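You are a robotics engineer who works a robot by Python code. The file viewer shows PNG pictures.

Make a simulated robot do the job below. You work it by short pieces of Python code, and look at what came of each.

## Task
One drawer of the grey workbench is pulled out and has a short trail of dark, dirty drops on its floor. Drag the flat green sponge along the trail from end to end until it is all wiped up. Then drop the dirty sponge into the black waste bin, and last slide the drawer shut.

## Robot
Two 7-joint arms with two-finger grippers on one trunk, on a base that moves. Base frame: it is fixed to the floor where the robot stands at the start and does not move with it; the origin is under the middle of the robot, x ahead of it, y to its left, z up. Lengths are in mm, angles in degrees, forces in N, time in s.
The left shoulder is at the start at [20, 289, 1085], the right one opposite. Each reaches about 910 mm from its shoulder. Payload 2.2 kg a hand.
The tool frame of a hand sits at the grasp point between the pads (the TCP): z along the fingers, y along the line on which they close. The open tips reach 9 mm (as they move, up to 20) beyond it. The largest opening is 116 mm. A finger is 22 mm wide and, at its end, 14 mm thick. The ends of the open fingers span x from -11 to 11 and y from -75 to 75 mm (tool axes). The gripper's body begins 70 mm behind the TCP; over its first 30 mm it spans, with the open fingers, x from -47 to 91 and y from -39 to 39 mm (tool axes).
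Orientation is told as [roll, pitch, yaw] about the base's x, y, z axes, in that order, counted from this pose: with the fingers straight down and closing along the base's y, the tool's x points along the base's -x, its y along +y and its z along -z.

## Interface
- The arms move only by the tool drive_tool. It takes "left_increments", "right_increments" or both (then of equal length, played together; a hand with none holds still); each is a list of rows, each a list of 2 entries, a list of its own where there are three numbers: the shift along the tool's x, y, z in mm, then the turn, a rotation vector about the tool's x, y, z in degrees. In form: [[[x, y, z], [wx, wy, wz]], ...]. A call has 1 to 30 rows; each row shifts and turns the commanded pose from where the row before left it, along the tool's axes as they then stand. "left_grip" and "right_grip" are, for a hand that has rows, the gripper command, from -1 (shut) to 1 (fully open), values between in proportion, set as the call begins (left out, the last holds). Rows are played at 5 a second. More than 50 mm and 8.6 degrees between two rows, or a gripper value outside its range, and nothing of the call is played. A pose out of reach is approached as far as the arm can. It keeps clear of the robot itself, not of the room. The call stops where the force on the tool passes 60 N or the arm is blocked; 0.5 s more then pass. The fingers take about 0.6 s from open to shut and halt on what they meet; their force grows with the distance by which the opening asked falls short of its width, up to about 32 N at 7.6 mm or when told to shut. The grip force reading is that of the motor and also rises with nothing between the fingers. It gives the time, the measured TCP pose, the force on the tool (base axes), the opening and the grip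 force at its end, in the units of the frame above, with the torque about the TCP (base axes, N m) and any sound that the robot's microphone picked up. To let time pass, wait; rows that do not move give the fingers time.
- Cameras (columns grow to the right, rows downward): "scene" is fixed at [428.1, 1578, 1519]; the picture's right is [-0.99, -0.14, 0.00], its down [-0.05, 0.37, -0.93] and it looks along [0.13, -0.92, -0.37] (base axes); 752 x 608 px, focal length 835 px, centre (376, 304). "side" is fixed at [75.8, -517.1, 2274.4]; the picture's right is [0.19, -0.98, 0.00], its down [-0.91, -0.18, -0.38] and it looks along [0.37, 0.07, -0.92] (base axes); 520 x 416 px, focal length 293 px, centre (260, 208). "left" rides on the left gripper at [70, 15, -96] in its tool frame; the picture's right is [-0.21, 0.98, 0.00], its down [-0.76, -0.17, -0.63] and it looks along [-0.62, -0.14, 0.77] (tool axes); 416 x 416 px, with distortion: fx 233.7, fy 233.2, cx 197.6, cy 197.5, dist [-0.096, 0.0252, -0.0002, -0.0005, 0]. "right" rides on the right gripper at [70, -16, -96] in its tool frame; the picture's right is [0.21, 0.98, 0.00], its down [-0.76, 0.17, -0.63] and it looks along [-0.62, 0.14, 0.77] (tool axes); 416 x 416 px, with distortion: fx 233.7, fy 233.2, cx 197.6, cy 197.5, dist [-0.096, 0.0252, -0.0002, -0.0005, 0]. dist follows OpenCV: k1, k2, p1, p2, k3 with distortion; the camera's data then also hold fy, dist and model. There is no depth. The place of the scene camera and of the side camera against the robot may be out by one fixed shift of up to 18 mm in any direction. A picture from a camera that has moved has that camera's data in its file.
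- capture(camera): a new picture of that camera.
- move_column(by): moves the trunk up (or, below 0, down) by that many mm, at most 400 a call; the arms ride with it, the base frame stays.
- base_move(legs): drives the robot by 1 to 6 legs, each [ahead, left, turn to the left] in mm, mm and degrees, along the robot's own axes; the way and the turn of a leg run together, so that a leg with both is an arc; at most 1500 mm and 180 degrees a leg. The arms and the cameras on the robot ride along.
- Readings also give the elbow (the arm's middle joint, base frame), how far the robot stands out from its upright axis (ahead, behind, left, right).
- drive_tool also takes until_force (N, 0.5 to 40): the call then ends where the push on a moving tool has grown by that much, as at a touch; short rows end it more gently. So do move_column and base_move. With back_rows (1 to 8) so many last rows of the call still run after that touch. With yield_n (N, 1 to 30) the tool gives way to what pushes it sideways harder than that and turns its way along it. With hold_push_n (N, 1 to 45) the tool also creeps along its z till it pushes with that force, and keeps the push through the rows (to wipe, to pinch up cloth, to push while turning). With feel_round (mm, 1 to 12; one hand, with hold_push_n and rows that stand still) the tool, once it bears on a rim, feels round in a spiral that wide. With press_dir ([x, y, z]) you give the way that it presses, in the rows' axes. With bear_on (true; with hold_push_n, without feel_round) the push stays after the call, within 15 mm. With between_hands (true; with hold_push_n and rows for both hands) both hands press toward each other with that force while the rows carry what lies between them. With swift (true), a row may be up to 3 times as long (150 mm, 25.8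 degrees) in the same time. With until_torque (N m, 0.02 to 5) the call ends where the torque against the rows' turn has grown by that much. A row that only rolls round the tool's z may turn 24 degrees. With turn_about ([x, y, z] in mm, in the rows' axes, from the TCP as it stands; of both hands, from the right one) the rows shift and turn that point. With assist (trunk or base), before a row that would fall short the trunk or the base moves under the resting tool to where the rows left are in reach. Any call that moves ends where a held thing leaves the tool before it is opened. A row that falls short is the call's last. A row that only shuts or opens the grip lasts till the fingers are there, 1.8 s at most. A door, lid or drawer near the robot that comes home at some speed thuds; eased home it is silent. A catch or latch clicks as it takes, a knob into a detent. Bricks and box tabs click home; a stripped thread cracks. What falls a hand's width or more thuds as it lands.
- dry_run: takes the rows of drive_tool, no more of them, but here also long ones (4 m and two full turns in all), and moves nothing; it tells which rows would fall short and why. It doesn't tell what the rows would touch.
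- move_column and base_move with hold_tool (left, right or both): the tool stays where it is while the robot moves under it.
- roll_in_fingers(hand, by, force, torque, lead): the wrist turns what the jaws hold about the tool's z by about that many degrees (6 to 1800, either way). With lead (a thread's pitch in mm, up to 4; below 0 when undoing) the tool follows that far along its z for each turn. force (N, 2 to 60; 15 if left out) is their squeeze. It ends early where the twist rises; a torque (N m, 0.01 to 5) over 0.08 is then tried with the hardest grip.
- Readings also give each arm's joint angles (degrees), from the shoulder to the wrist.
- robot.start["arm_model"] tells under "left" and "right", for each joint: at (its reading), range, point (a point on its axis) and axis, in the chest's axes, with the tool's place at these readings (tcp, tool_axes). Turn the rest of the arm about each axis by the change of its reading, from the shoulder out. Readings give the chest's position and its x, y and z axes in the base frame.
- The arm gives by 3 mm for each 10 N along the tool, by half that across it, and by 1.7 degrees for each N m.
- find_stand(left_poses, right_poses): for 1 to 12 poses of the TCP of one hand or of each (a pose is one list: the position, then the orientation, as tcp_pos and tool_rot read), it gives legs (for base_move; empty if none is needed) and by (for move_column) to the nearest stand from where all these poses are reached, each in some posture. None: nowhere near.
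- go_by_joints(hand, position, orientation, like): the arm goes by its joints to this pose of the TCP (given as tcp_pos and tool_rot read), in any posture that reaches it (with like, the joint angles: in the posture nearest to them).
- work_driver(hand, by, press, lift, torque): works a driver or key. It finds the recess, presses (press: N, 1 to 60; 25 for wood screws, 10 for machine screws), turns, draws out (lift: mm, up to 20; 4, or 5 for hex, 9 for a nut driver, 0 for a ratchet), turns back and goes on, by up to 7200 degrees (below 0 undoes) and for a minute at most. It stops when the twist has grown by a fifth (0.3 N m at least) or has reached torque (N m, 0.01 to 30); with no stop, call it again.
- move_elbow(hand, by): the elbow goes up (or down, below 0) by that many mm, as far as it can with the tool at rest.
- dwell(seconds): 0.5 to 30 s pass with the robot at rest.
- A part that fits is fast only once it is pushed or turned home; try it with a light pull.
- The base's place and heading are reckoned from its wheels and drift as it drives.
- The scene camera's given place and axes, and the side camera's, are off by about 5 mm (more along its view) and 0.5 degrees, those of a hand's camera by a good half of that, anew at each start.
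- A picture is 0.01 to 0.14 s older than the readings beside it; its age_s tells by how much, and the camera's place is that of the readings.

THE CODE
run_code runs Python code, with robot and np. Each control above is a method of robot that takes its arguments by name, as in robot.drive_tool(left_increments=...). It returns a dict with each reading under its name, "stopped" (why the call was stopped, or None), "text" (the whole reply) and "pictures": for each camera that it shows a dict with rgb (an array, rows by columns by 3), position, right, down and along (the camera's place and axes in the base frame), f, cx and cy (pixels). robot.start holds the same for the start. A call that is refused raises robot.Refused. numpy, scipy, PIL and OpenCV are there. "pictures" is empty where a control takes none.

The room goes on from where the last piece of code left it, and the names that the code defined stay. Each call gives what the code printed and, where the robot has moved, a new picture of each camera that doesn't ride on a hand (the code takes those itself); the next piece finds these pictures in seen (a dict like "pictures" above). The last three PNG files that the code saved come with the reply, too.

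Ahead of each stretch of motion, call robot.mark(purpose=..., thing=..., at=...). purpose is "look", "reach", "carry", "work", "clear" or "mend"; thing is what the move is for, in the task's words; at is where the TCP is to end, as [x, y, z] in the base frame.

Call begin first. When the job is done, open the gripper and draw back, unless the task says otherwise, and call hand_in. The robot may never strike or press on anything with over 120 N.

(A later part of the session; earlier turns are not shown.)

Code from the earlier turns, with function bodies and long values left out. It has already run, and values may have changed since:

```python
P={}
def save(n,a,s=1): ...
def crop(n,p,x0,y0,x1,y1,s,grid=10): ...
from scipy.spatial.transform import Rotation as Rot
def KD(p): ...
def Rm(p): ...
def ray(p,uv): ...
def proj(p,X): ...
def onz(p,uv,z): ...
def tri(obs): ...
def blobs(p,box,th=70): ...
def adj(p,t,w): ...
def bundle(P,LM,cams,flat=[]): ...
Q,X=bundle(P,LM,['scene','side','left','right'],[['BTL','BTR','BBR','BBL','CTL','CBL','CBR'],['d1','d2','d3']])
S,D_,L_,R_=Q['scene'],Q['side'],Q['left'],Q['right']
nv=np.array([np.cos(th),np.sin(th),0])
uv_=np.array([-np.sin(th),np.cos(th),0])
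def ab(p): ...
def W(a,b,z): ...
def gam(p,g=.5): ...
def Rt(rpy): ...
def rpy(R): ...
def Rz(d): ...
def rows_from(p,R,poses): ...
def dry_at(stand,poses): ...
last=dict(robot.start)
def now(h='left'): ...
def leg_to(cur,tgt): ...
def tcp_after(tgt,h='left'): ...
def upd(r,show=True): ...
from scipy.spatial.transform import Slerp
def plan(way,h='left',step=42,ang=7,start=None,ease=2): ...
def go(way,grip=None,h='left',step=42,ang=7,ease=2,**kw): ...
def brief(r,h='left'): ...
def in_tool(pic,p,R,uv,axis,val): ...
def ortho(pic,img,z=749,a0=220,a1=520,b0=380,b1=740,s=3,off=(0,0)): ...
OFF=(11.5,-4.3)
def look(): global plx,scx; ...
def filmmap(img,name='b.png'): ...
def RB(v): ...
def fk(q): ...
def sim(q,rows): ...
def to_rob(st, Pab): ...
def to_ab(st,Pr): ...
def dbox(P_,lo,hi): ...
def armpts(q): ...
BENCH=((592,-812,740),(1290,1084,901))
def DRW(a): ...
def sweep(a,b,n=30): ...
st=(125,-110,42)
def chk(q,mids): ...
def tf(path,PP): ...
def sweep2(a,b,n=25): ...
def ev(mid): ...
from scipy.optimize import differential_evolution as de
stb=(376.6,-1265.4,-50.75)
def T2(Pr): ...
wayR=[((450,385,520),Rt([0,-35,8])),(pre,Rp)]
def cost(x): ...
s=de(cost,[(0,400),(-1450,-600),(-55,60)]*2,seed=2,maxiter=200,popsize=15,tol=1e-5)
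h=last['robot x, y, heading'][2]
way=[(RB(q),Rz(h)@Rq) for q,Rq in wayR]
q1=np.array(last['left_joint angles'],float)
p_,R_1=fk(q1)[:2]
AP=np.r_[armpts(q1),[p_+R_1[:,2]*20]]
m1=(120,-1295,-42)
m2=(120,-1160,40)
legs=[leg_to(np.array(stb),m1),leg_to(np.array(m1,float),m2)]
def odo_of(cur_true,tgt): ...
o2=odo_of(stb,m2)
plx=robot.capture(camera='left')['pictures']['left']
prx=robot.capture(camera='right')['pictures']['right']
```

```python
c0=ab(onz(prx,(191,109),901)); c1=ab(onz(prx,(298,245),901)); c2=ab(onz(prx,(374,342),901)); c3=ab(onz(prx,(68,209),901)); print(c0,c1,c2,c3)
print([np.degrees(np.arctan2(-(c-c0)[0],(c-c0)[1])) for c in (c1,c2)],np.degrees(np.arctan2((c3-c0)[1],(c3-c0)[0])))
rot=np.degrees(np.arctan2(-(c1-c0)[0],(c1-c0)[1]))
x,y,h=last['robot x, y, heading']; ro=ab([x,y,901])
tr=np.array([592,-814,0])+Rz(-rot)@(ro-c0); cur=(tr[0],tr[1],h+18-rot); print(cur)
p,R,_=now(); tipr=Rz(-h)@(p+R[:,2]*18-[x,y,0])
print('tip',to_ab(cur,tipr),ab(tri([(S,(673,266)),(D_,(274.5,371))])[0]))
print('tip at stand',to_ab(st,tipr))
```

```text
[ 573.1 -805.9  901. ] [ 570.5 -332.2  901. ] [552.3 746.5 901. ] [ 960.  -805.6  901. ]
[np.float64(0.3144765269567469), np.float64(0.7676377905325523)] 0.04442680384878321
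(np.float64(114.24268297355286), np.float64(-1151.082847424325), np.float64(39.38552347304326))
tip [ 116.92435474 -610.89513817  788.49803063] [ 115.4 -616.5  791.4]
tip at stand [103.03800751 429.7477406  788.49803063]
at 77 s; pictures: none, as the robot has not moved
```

```python
st=(118,-110,40)
leg=leg_to(np.array(cur),st); o3=odo_of(cur,st); print(leg,to_ab(st,tipr))
robot.mark(purpose='reach',thing='drawer',at=tcp_after(o3))
r=upd(robot.base_move(legs=[leg]))
plx=robot.capture(camera='left')['pictures']['left']; crop('l.png',plx,0,0,416,416,2,20)
prx=robot.capture(camera='right')['pictures']['right']; crop('r.png',prx,0,0,416,416,2.5,20)
scx=robot.capture(camera='scene')['pictures']['scene']; crop('a.png',scx,480,330,752,530,4,20)
```

```text
[667.8034019555142, 798.6968246510495, 0.6144765269567429] [114.88831066 430.18540335 788.49803063]
time_s: 83.1
left_tcp_pos: [230.0, 384.4, 791.7]
left_tool_rot: [1.6, -78.0, 17.7]
left_contact_force: [-0.3, -0.1, 0.1]
left_torque: [0.02, 0.0, 0.0]
left_width: 2.4
left_gripper_force: 0.0
left_joint angles: [78.5, 92.1, 34.8, 140.4, -63.9, 65.2, -55.9]
left_elbow: [-143.1, 500.1, 1059.0]
right_tcp_pos: [575.8, 24.7, 1217.1]
right_tool_rot: [-0.1, 0.1, 21.3]
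right_contact_force: [-0.6, -0.8, -0.7]
right_torque: [0.02, 0.03, -0.01]
right_width: 114.2
right_gripper_force: 0.1
right_joint angles: [129.8, 4.8, 79.3, 56.0, 127.2, 106.3, -127.1]
right_elbow: [463.5, -278.5, 1311.9]
trunk travel left (down, up): [-228.0, 262.0]
robot x, y, heading: [75.1, -119.7, 21.4]
stands out: [573.0, 292.0, 728.0, 362.0]
chest position: [77.1, -116.4, 1083.7]
chest axes: [[0.9321, 0.3623, -0.0028], [-0.3623, 0.9321, -0.0031], [0.0015, 0.0039, 1.0]]
at 83 s; pictures: scene, side, l.png, r.png, a.png
```

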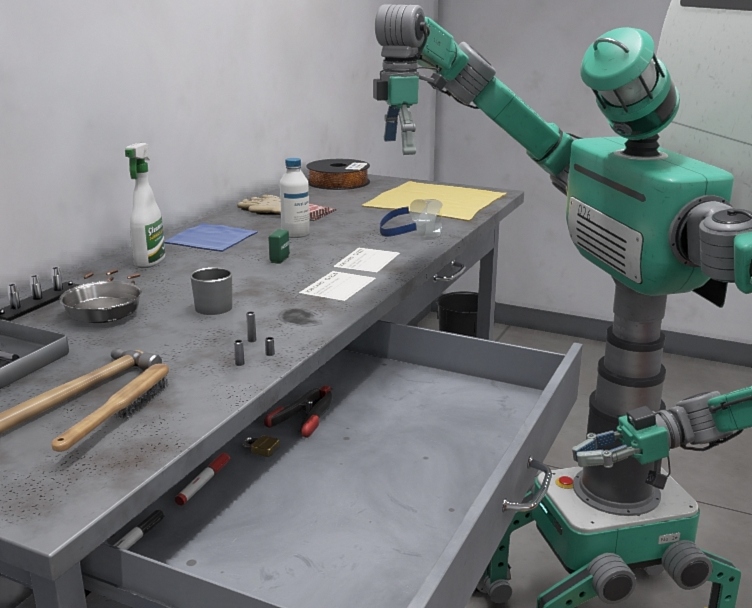

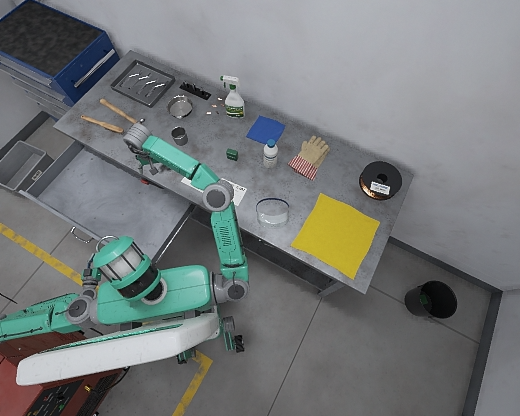

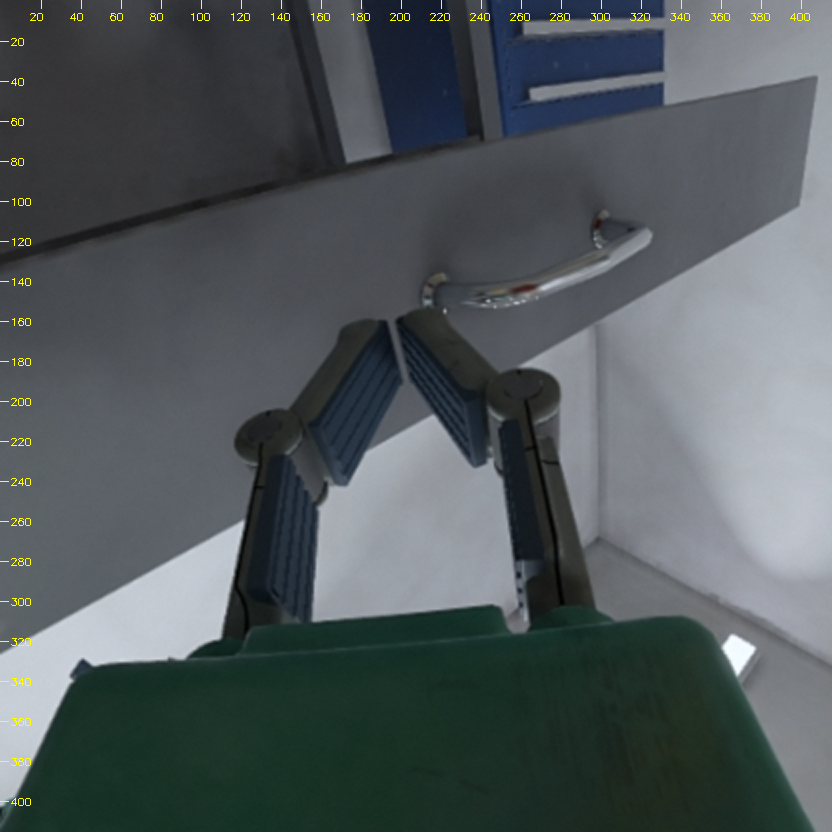

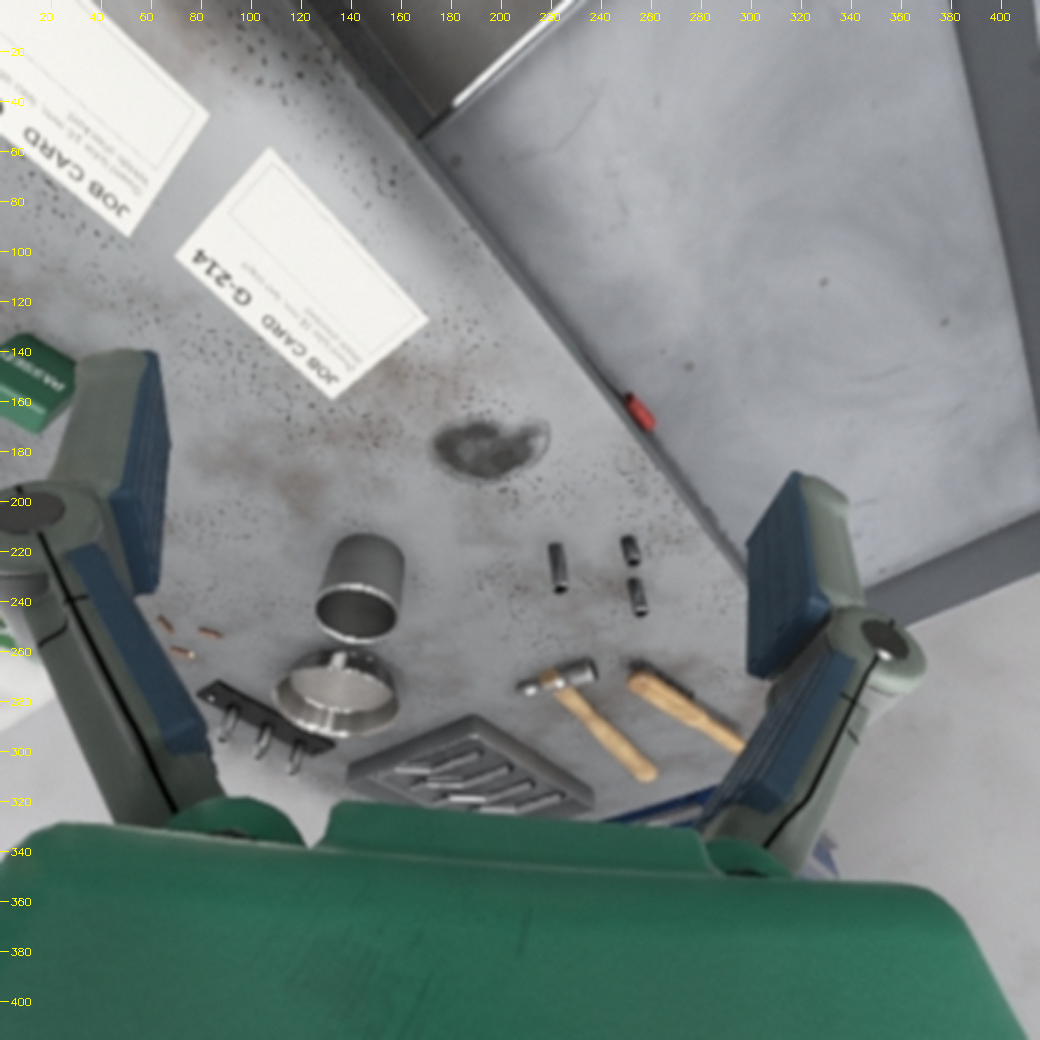

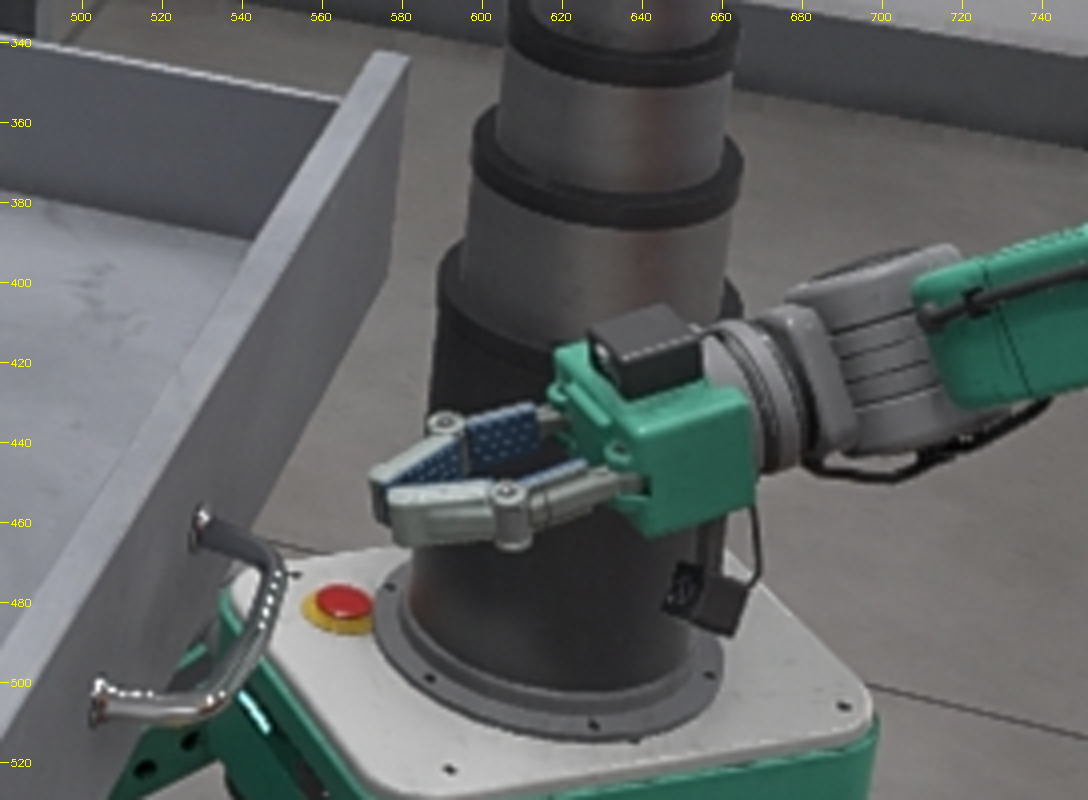

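```python
obs={'BTL':(133,159.5),'BTR':(69.5,102),'BBR':(108,58),'BBL':(172,127),'CTL':(52,94.5),'CBL':(84,45)}
Po=np.array([onz(prx,uv,901.9) for uv in obs.values()]); Pt=np.array([X[k] for k in obs]); print([(ab(a)-ab(b))[:2].round(1).tolist() for a,b in zip(Po,Pt)])
print('edge',[ab(onz(prx,uv,901)) for uv in [(112,0),(298,236)]],'stains',[ab(onz(prx,uv,749)) for uv in [(329,112.5),(378,128.5)]],'true',np.array([386.5,481])-OFF,np.array([294,600.5])-OFF)
p,R,_=now(); print('tip odo',ab(p+R[:,2]*18),'true',ab(onz(S,(575,456),788)))
def on_a(pic,uv,a):
    o,d=ray(pic,uv); return ab(o+d*(a-o@nv)/(d@nv))
for a in (190,195,200): print([on_a(plx,uv,a) for uv in [(217,146),(300,114),(408,37),(399,102),(0,326),(0,133)]])
```

```text
[[-20.3, 7.7], [-19.7, 7.6], [-20.0, 7.8], [-20.3, 7.4], [-20.6, 7.4], [-20.6, 6.4]]
edge [array([575.5,  52.9, 901. ]), array([573.7, 680.1, 901. ])] stains [array([355.2, 493.3, 749. ]), array([260.9, 615.1, 749. ])] true [375.  485.3] [282.5 604.8]
tip odo [114.  447.3 788. ] true [134.8 432.3 788. ]
[array([190. , 520.4, 805.3]), array([190. , 660.3, 807.2]), array([ 190. , 1034.1,  742.6]), array([ 190. , 1033.9,  866.7]), array([190. , 293.6, 868.1]), array([190. , 360.5, 742. ])]
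[array([195. , 524.1, 807. ]), array([195. , 667.7, 808.9]), array([ 195. , 1051.6,  742.5]), array([ 195. , 1051.4,  870. ]), array([195. , 291.1, 871.4]), array([195. , 359.9, 742. ])]
[array([200. , 527.7, 808.6]), array([200. , 675.1, 810.6]), array([ 200. , 1069.1,  742.5]), array([ 200. , 1068.8,  873.4]), array([200. , 288.7, 874.8]), array([200. , 359.2, 741.9])]
at 83 s; pictures: none, as the robot has not moved
```

```python
p,R,_=now(); t0=ab(p+R[:,2]*18)
steps=[10,17,16,11,7]+[7,12,17]+[21]*18+[18,13,8]
av=t0[0]+np.cumsum(steps); print(av[-1],len(av))
Ra=Rt([0,-79,20-18]); Rb_=Rt([0,-80,10-18])
sl=Slerp([t0[0],t0[0]+58,av[-1]+1],Rot.from_matrix([R,Ra,Rb_]))
poses=[]
for a in av:
    Rq=sl(a).as_matrix(); f=min(1,(a-t0[0])/50)
    poses.append((W(a,t0[1]+f*(445-t0[1]),t0[2]+f*(790-t0[2]))-Rq[:,2]*18,Rq))
rows=rows_from(p,R,poses)
d=robot.dry_run(left_increments=rows+rows_from(*poses[-1],[(poses[-1][0]+nv*30,poses[-1][1])]))['text']; print(d,max(np.linalg.norm(r_[1]) for r_ in rows))
Qs=sim(last['left_joint angles'],rows); print([to_ab(st,fk(q)[2][3]).round().tolist() for q in Qs[::7]],Qs[-1].round())
```

```text
628.0 29
every row is in reach 5.070563193916414
[[-289.0, 403.0, 1061.0], [-239.0, 438.0, 1056.0], [-88.0, 486.0, 1047.0], [39.0, 475.0, 1040.0], [132.0, 433.0, 1022.0]] [ 82.  23.  60.  76. -39.  34. -41.]
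at 83 s; pictures: scene, side
```

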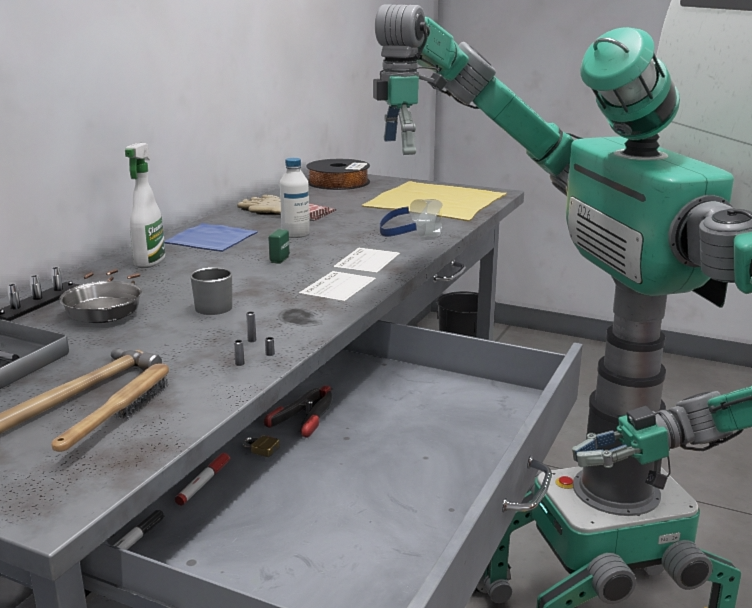

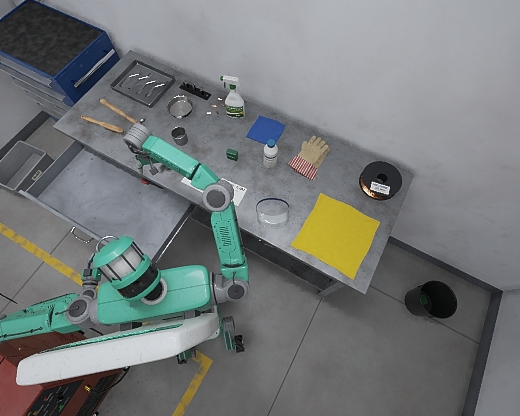

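```python
steps=[10,17,16,10,6]+[6,11,15]+[19]*19+[15,10,6]
av=t0[0]+np.cumsum(steps); print(av[-1],len(av))
sl=Slerp([t0[0],t0[0]+58,av[-1]+1],Rot.from_matrix([R,Ra,Rb_]))
poses=[]
for a in av:
    Rq=sl(a).as_matrix(); f=min(1,(a-t0[0])/50)
    poses.append((W(a,t0[1]+f*(445-t0[1]),t0[2]+f*(790-t0[2]))-Rq[:,2]*18,Rq))
rows=rows_from(p,R,poses)
robot.mark(purpose='work',thing='drawer',at=poses[-1][0].round().tolist())
r=upd(robot.drive_tool(left_increments=rows),False); brief(r)
p,R,_=now(); print('tip',ab(p+R[:,2]*18))
plx=robot.capture(camera='left')['pictures']['left']; crop('l.png',gam(plx,.8),0,0,416,416,2,20)
scx=robot.capture(camera='scene')['pictures']['scene']; crop('a.png',gam(scx,.8),20,240,500,608,2.4,20)
```

```text
597.0 30
time_s: 89.4
left_tcp_pos: [686.4, 241.9, 793.5]
left_tool_rot: [-1.1, -79.8, -6.9]
left_contact_force: [-2.7, -0.2, -0.5]
left_torque: [-0.01, -0.01, 0.01]
left_width: 2.4
left_gripper_force: 7.3
left_joint angles: [83.0, 27.3, 58.3, 83.5, -38.8, 37.0, -42.3]
left_elbow: [246.3, 409.7, 1026.8]
left joints allow a turn about the tool's z of: [190.0, -350.0]
trunk travel left (down, up): [-228.0, 262.0]
robot x, y, heading: [75.1, -119.7, 21.4]
chest position: [79.8, -117.6, 1084.5] 
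stopped: None
tip [595.5 445.2 790.3]
at 89 s; pictures: scene, side, l.png, a.png
```

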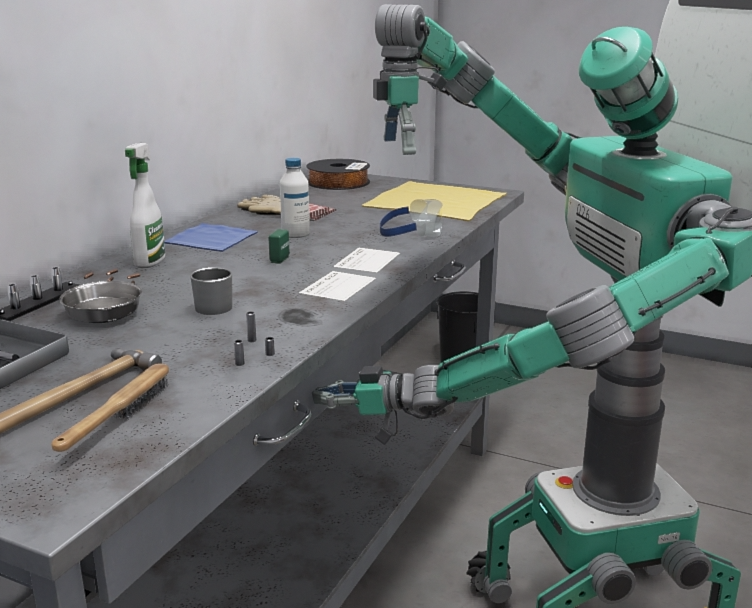

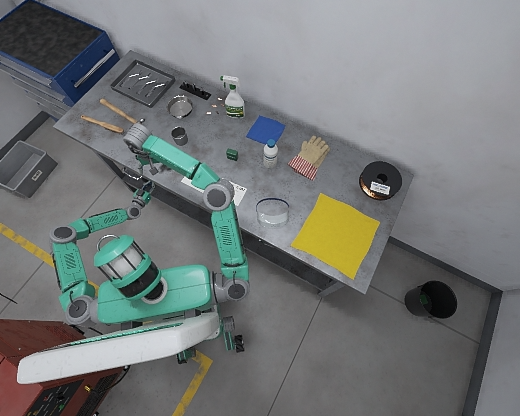

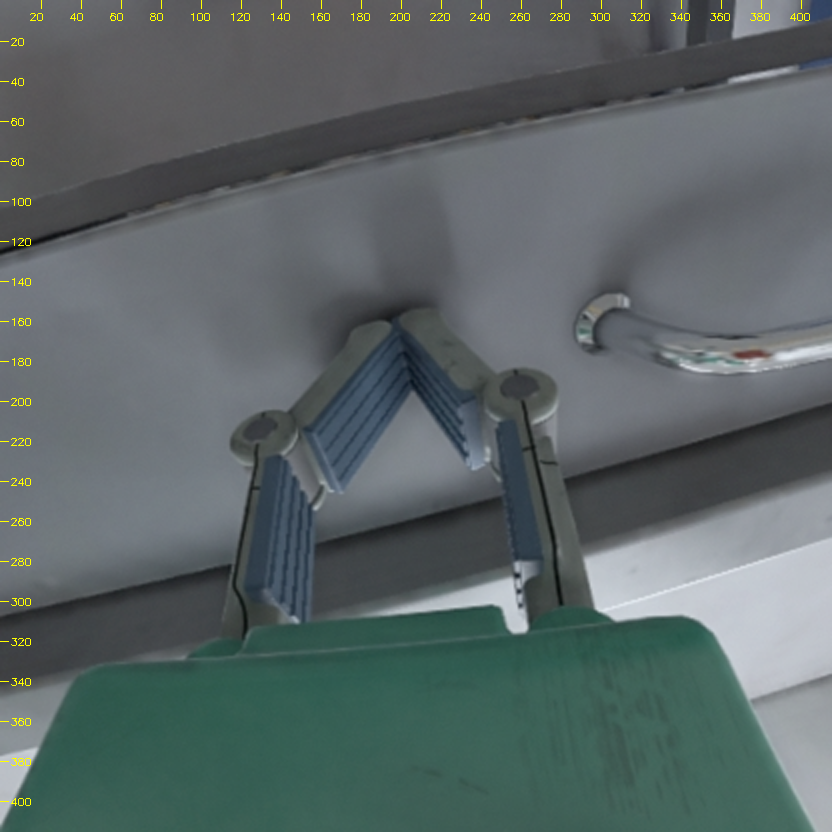

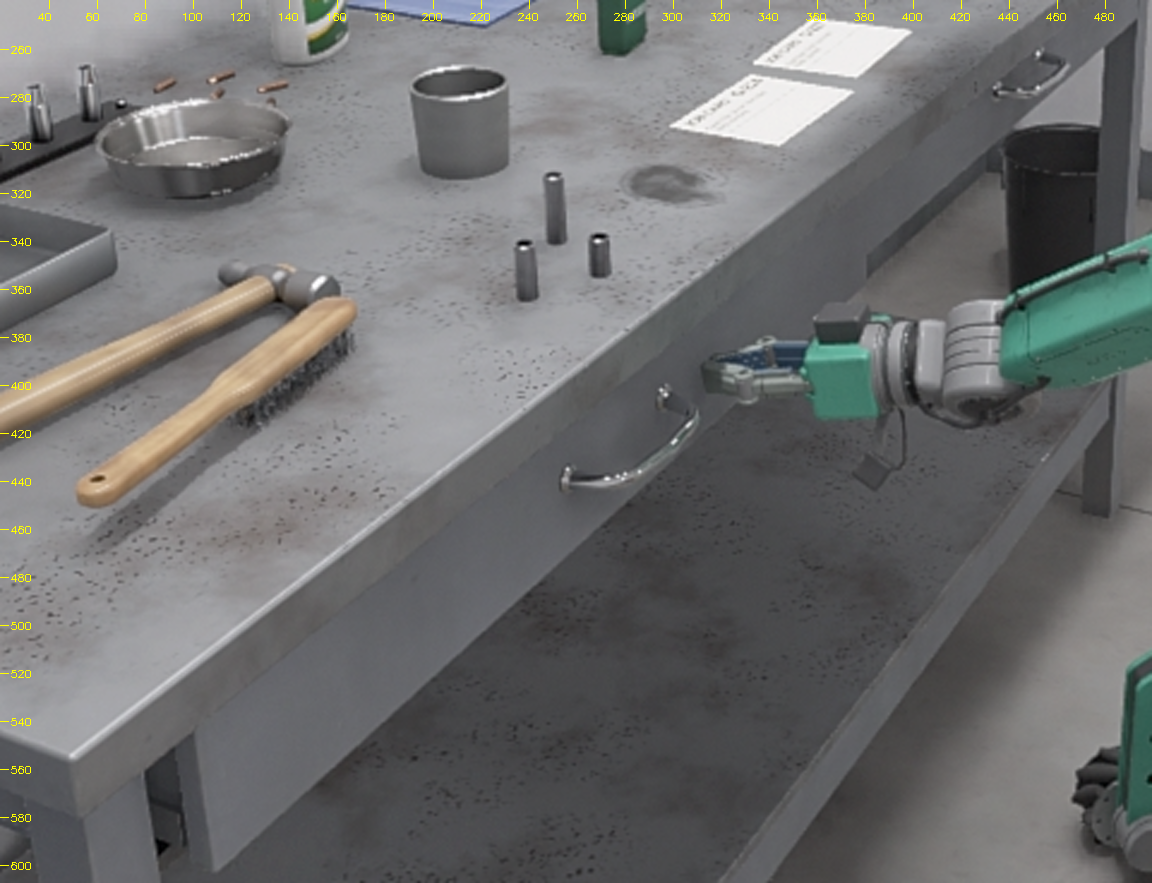

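```python
print('front now',[ab(onz(S,uv,794)) for uv in [(296,405),(255.5,439)]])
p,R,_=now()
rows=rows_from(p,R,[(p+nv*d,R) for d in np.cumsum([5]*5+[3]*10)])
robot.mark(purpose='work',thing='drawer',at=(p+nv*38).round().tolist())
r=upd(robot.drive_tool(left_increments=rows,until_force=8),False); brief(r)
p,R,_=now(); print('tip',ab(p+R[:,2]*18))
plx=robot.capture(camera='left')['pictures']['left']; crop('l.png',gam(plx,.8),0,0,416,416,2,20)
scx=robot.capture(camera='scene')['pictures']['scene']; crop('a.png',gam(scx,.8),20,240,500,608,2.4,20)
```

```text
front now [array([624.7, 491.5, 794. ]), array([625.2, 622.5, 794. ])]
time_s: 91.1
left_tcp_pos: [710.9, 233.2, 792.6]
left_tool_rot: [-1.2, -79.8, -6.7]
left_contact_force: [-0.4, -0.3, 0.4]
left_torque: [0.0, 0.0, -0.03]
left_width: 0.8
left_gripper_force: 0.0
left_joint angles: [82.5, 23.9, 58.9, 78.3, -38.6, 35.1, -40.8]
left_elbow: [260.9, 393.8, 1024.5]
left joints allow a turn about the tool's z of: [190.0, -350.0]
trunk travel left (down, up): [-229.0, 261.0]
robot x, y, heading: [75.1, -119.7, 21.4]
chest position: [80.1, -117.7, 1084.5]
heard: click
stopped in row 6 (left hand): the held thing left the tool; the commanded pose is now the measured one 
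stopped: stopped in row 6 (left hand): the held thing left the tool; the commanded pose is now the measured one
tip [621.5 444.6 789.4]
at 91 s; pictures: scene, side, l.png, a.png
```

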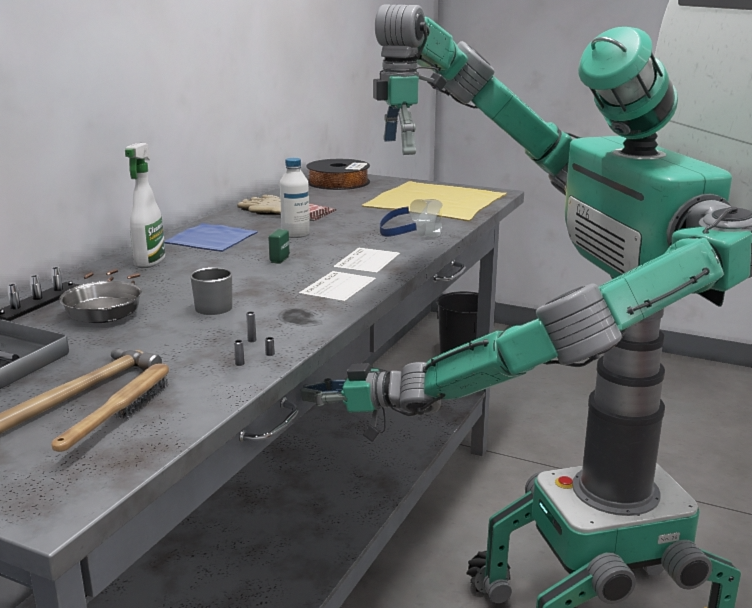

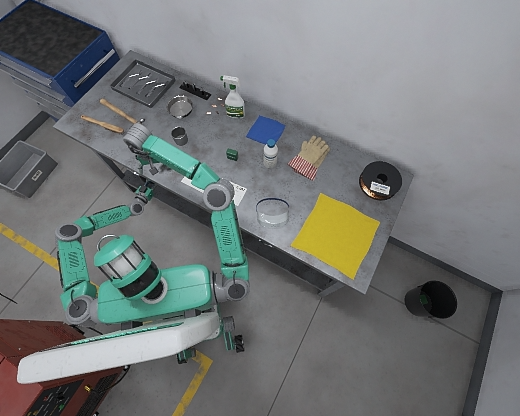

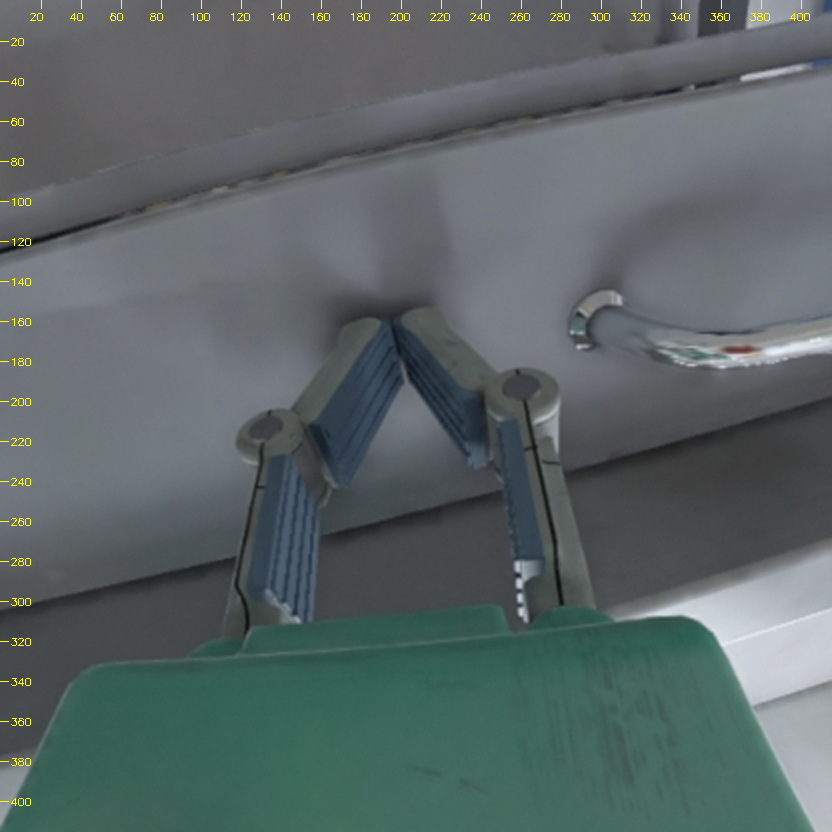

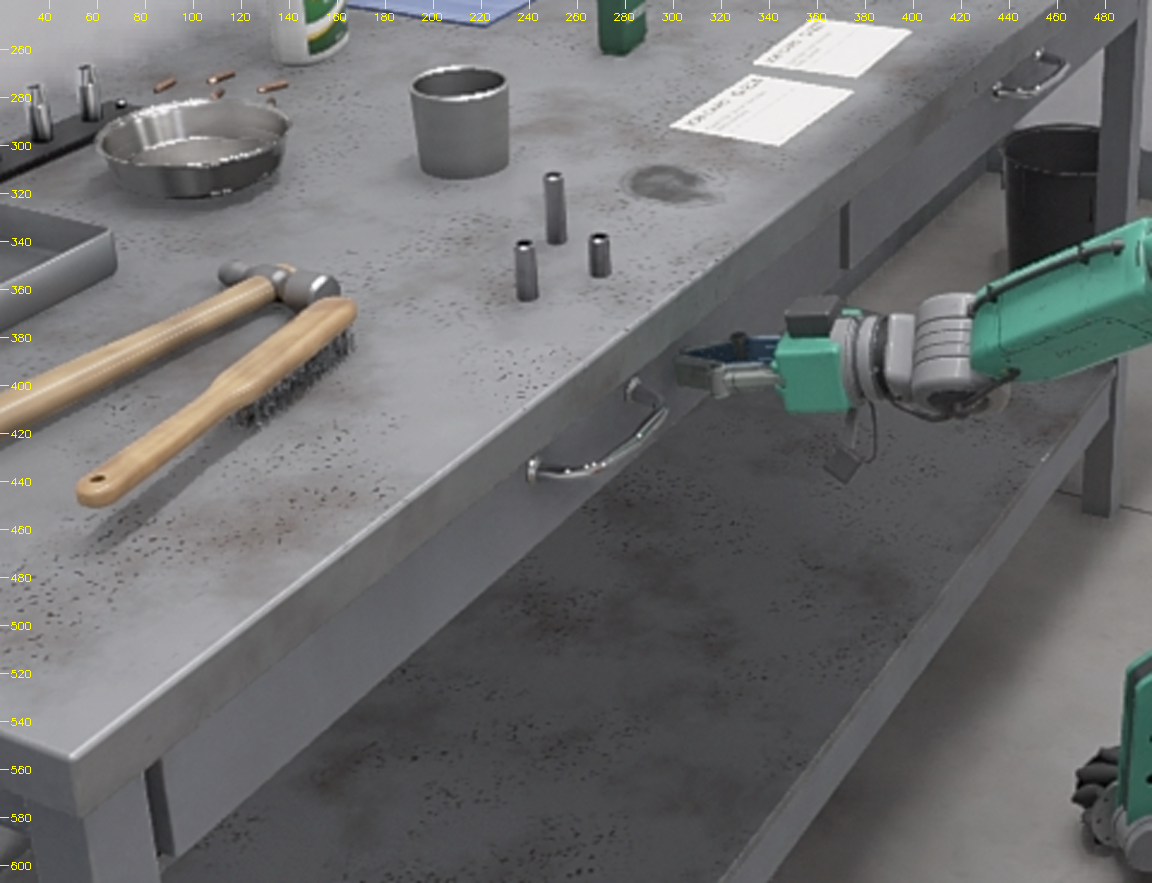

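```python
fr=[ab(onz(S,uv,794)) for uv in [(283.5,402),(241.5,435.5)]]; nb=[ab(onz(S,uv,794)) for uv in [(452.5,262),(435,277)]]
print('front now',fr,'neighbour',nb)
print('bottom edges',[ab(onz(S,uv,740)) for uv in [(93,595.5),(374,351.5),(493,247.5)]])
if abs(np.mean([f[0] for f in fr])-np.mean([f[0] for f in nb]))<4:
    p,R,_=now(); dv=-nv-0.25*uv_
    ds=np.cumsum([25,42,42,40,28,14])
    robot.mark(purpose='clear',thing='drawer',at=(p+dv*ds[-1]).round().tolist())
    r=upd(robot.drive_tool(left_increments=rows_from(p,R,[(p+dv*d,R) for d in ds]),left_grip=0.8),False); brief(r)
    scx=robot.capture(camera='scene')['pictures']['scene']; crop('a.png',gam(scx,.8),20,240,500,608,2.4,20)
    sdx=robot.capture(camera='side')['pictures']['side']; save('b.png',np.hstack([P['side']['rgb'],sdx['rgb']]),1.8)
    plx=robot.capture(camera='left')['pictures']['left']; crop('l.png',gam(plx,.8),0,0,416,416,2,20)
```

```text
front now [array([650.8, 491.7, 794. ]), array([652.5, 623.2, 794. ])] neighbour [array([ 655. , -380.2,  794. ]), array([ 652.9, -249.1,  794. ])]
bottom edges [array([650.3, 983. , 740. ]), array([647.7, 120.4, 740. ]), array([ 647.4, -712.4,  740. ])]
time_s: 92.7
left_tcp_pos: [514.4, 248.1, 790.8]
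left_tool_rot: [-1.4, -79.9, -6.5]
left_contact_force: [-0.2, -0.2, -0.3]
left_torque: [-0.01, -0.05, 0.04]
left_width: 102.8
left_gripper_force: 0.0
left_joint angles: [84.3, 46.7, 50.6, 115.9, -43.5, 52.2, -51.7]
left_elbow: [147.0, 481.3, 1041.3]
left joints allow a turn about the tool's z of: [190.0, -320.0]
trunk travel left (down, up): [-229.0, 261.0]
robot x, y, heading: [75.1, -119.8, 21.4]
chest position: [77.8, -117.2, 1085.6] 
stopped: None
at 93 s; pictures: scene, side, a.png, b.png, l.png
```

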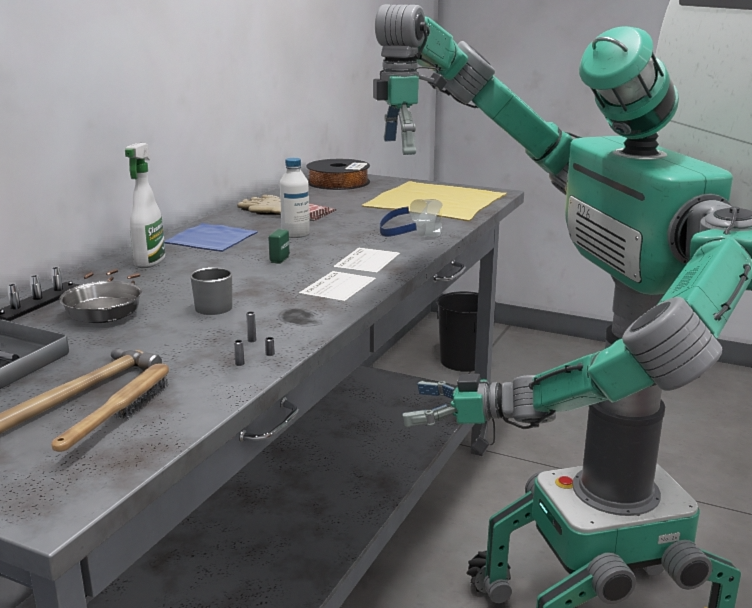

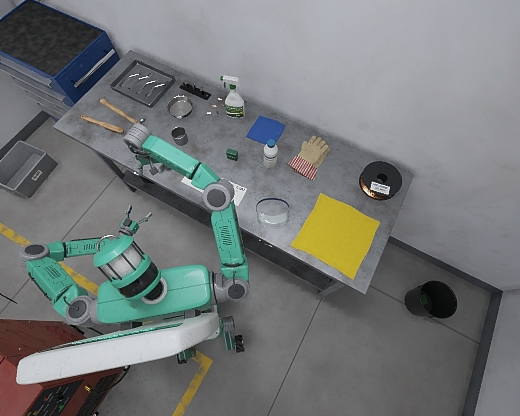

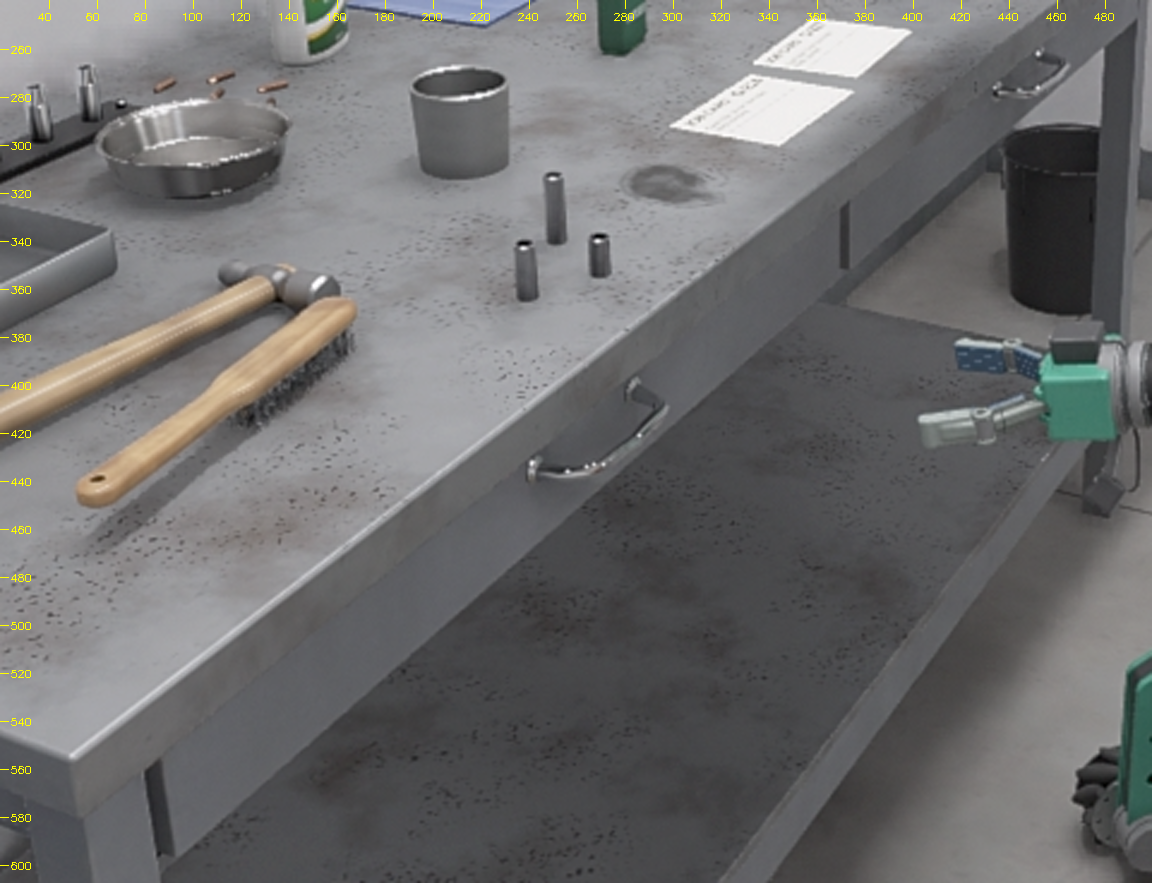

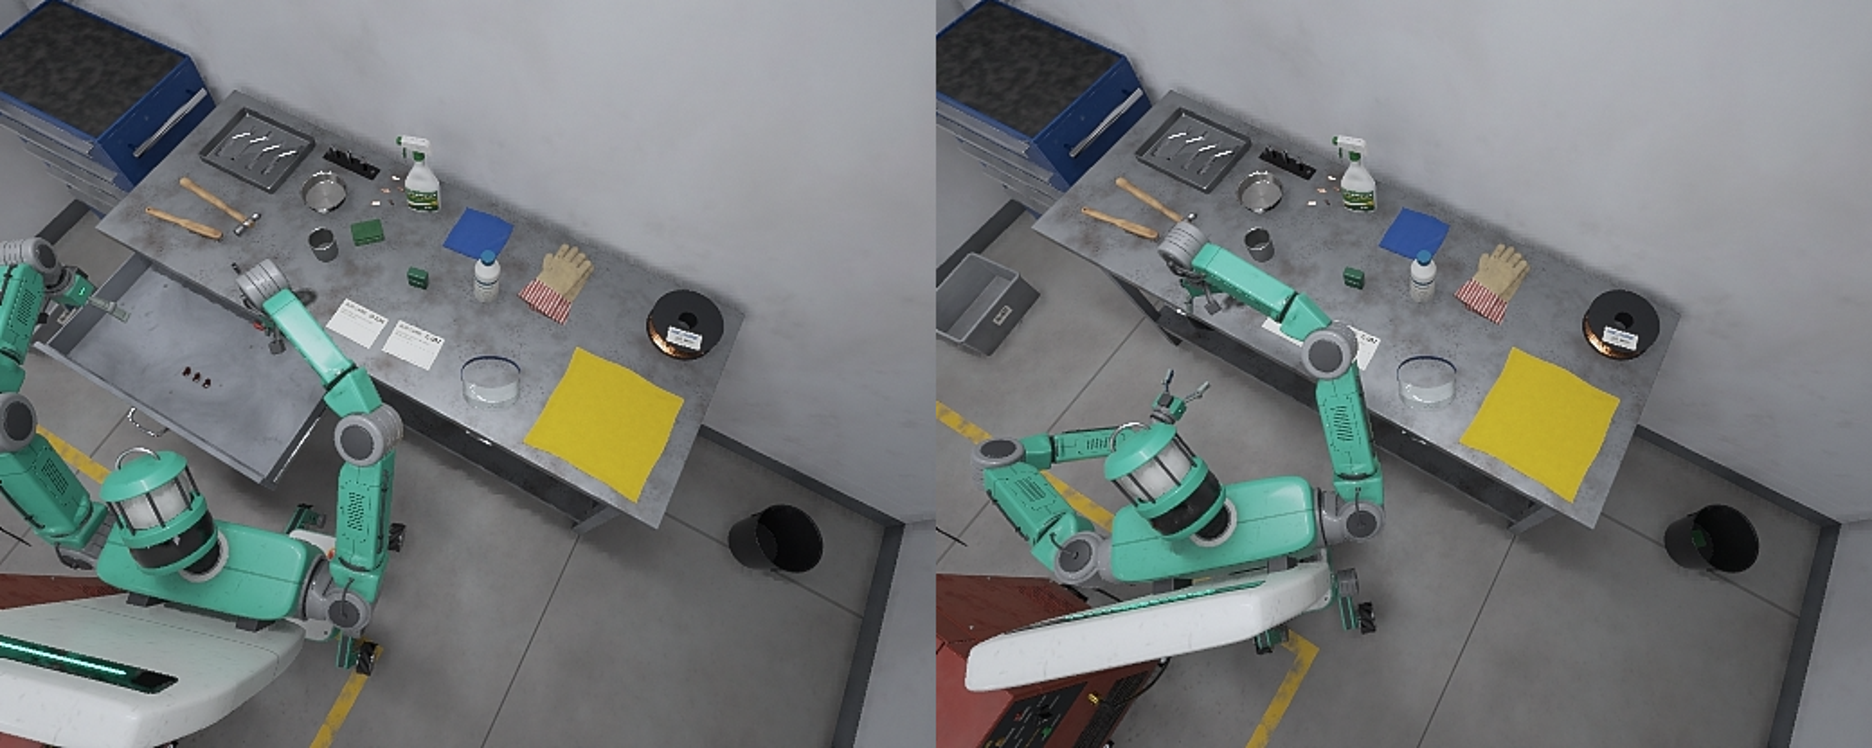

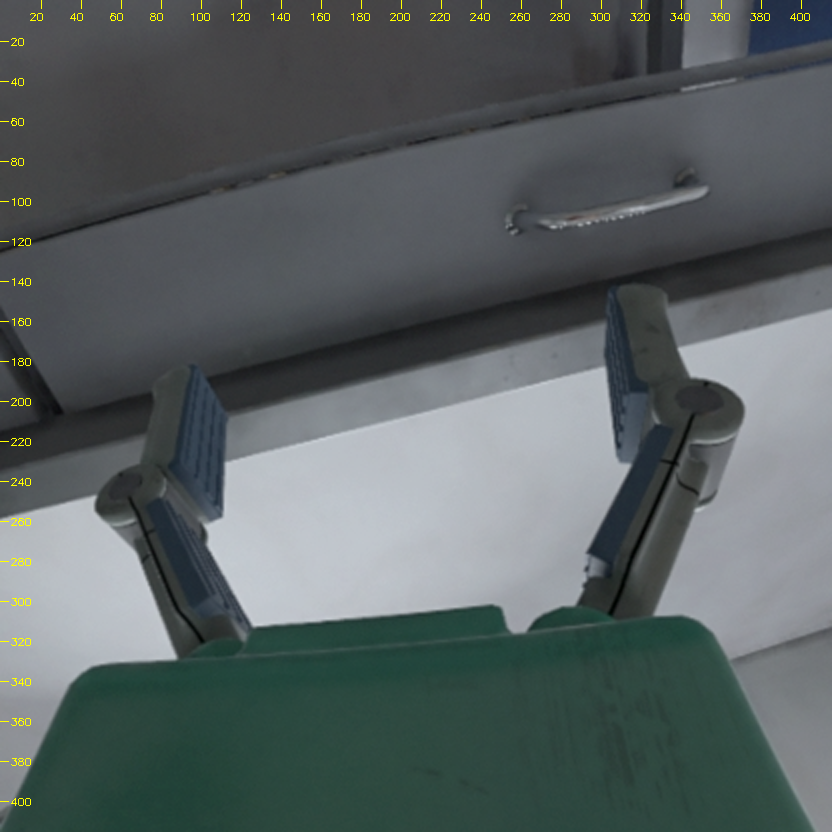

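Request:
hand_in()

```text
Handed in.
```

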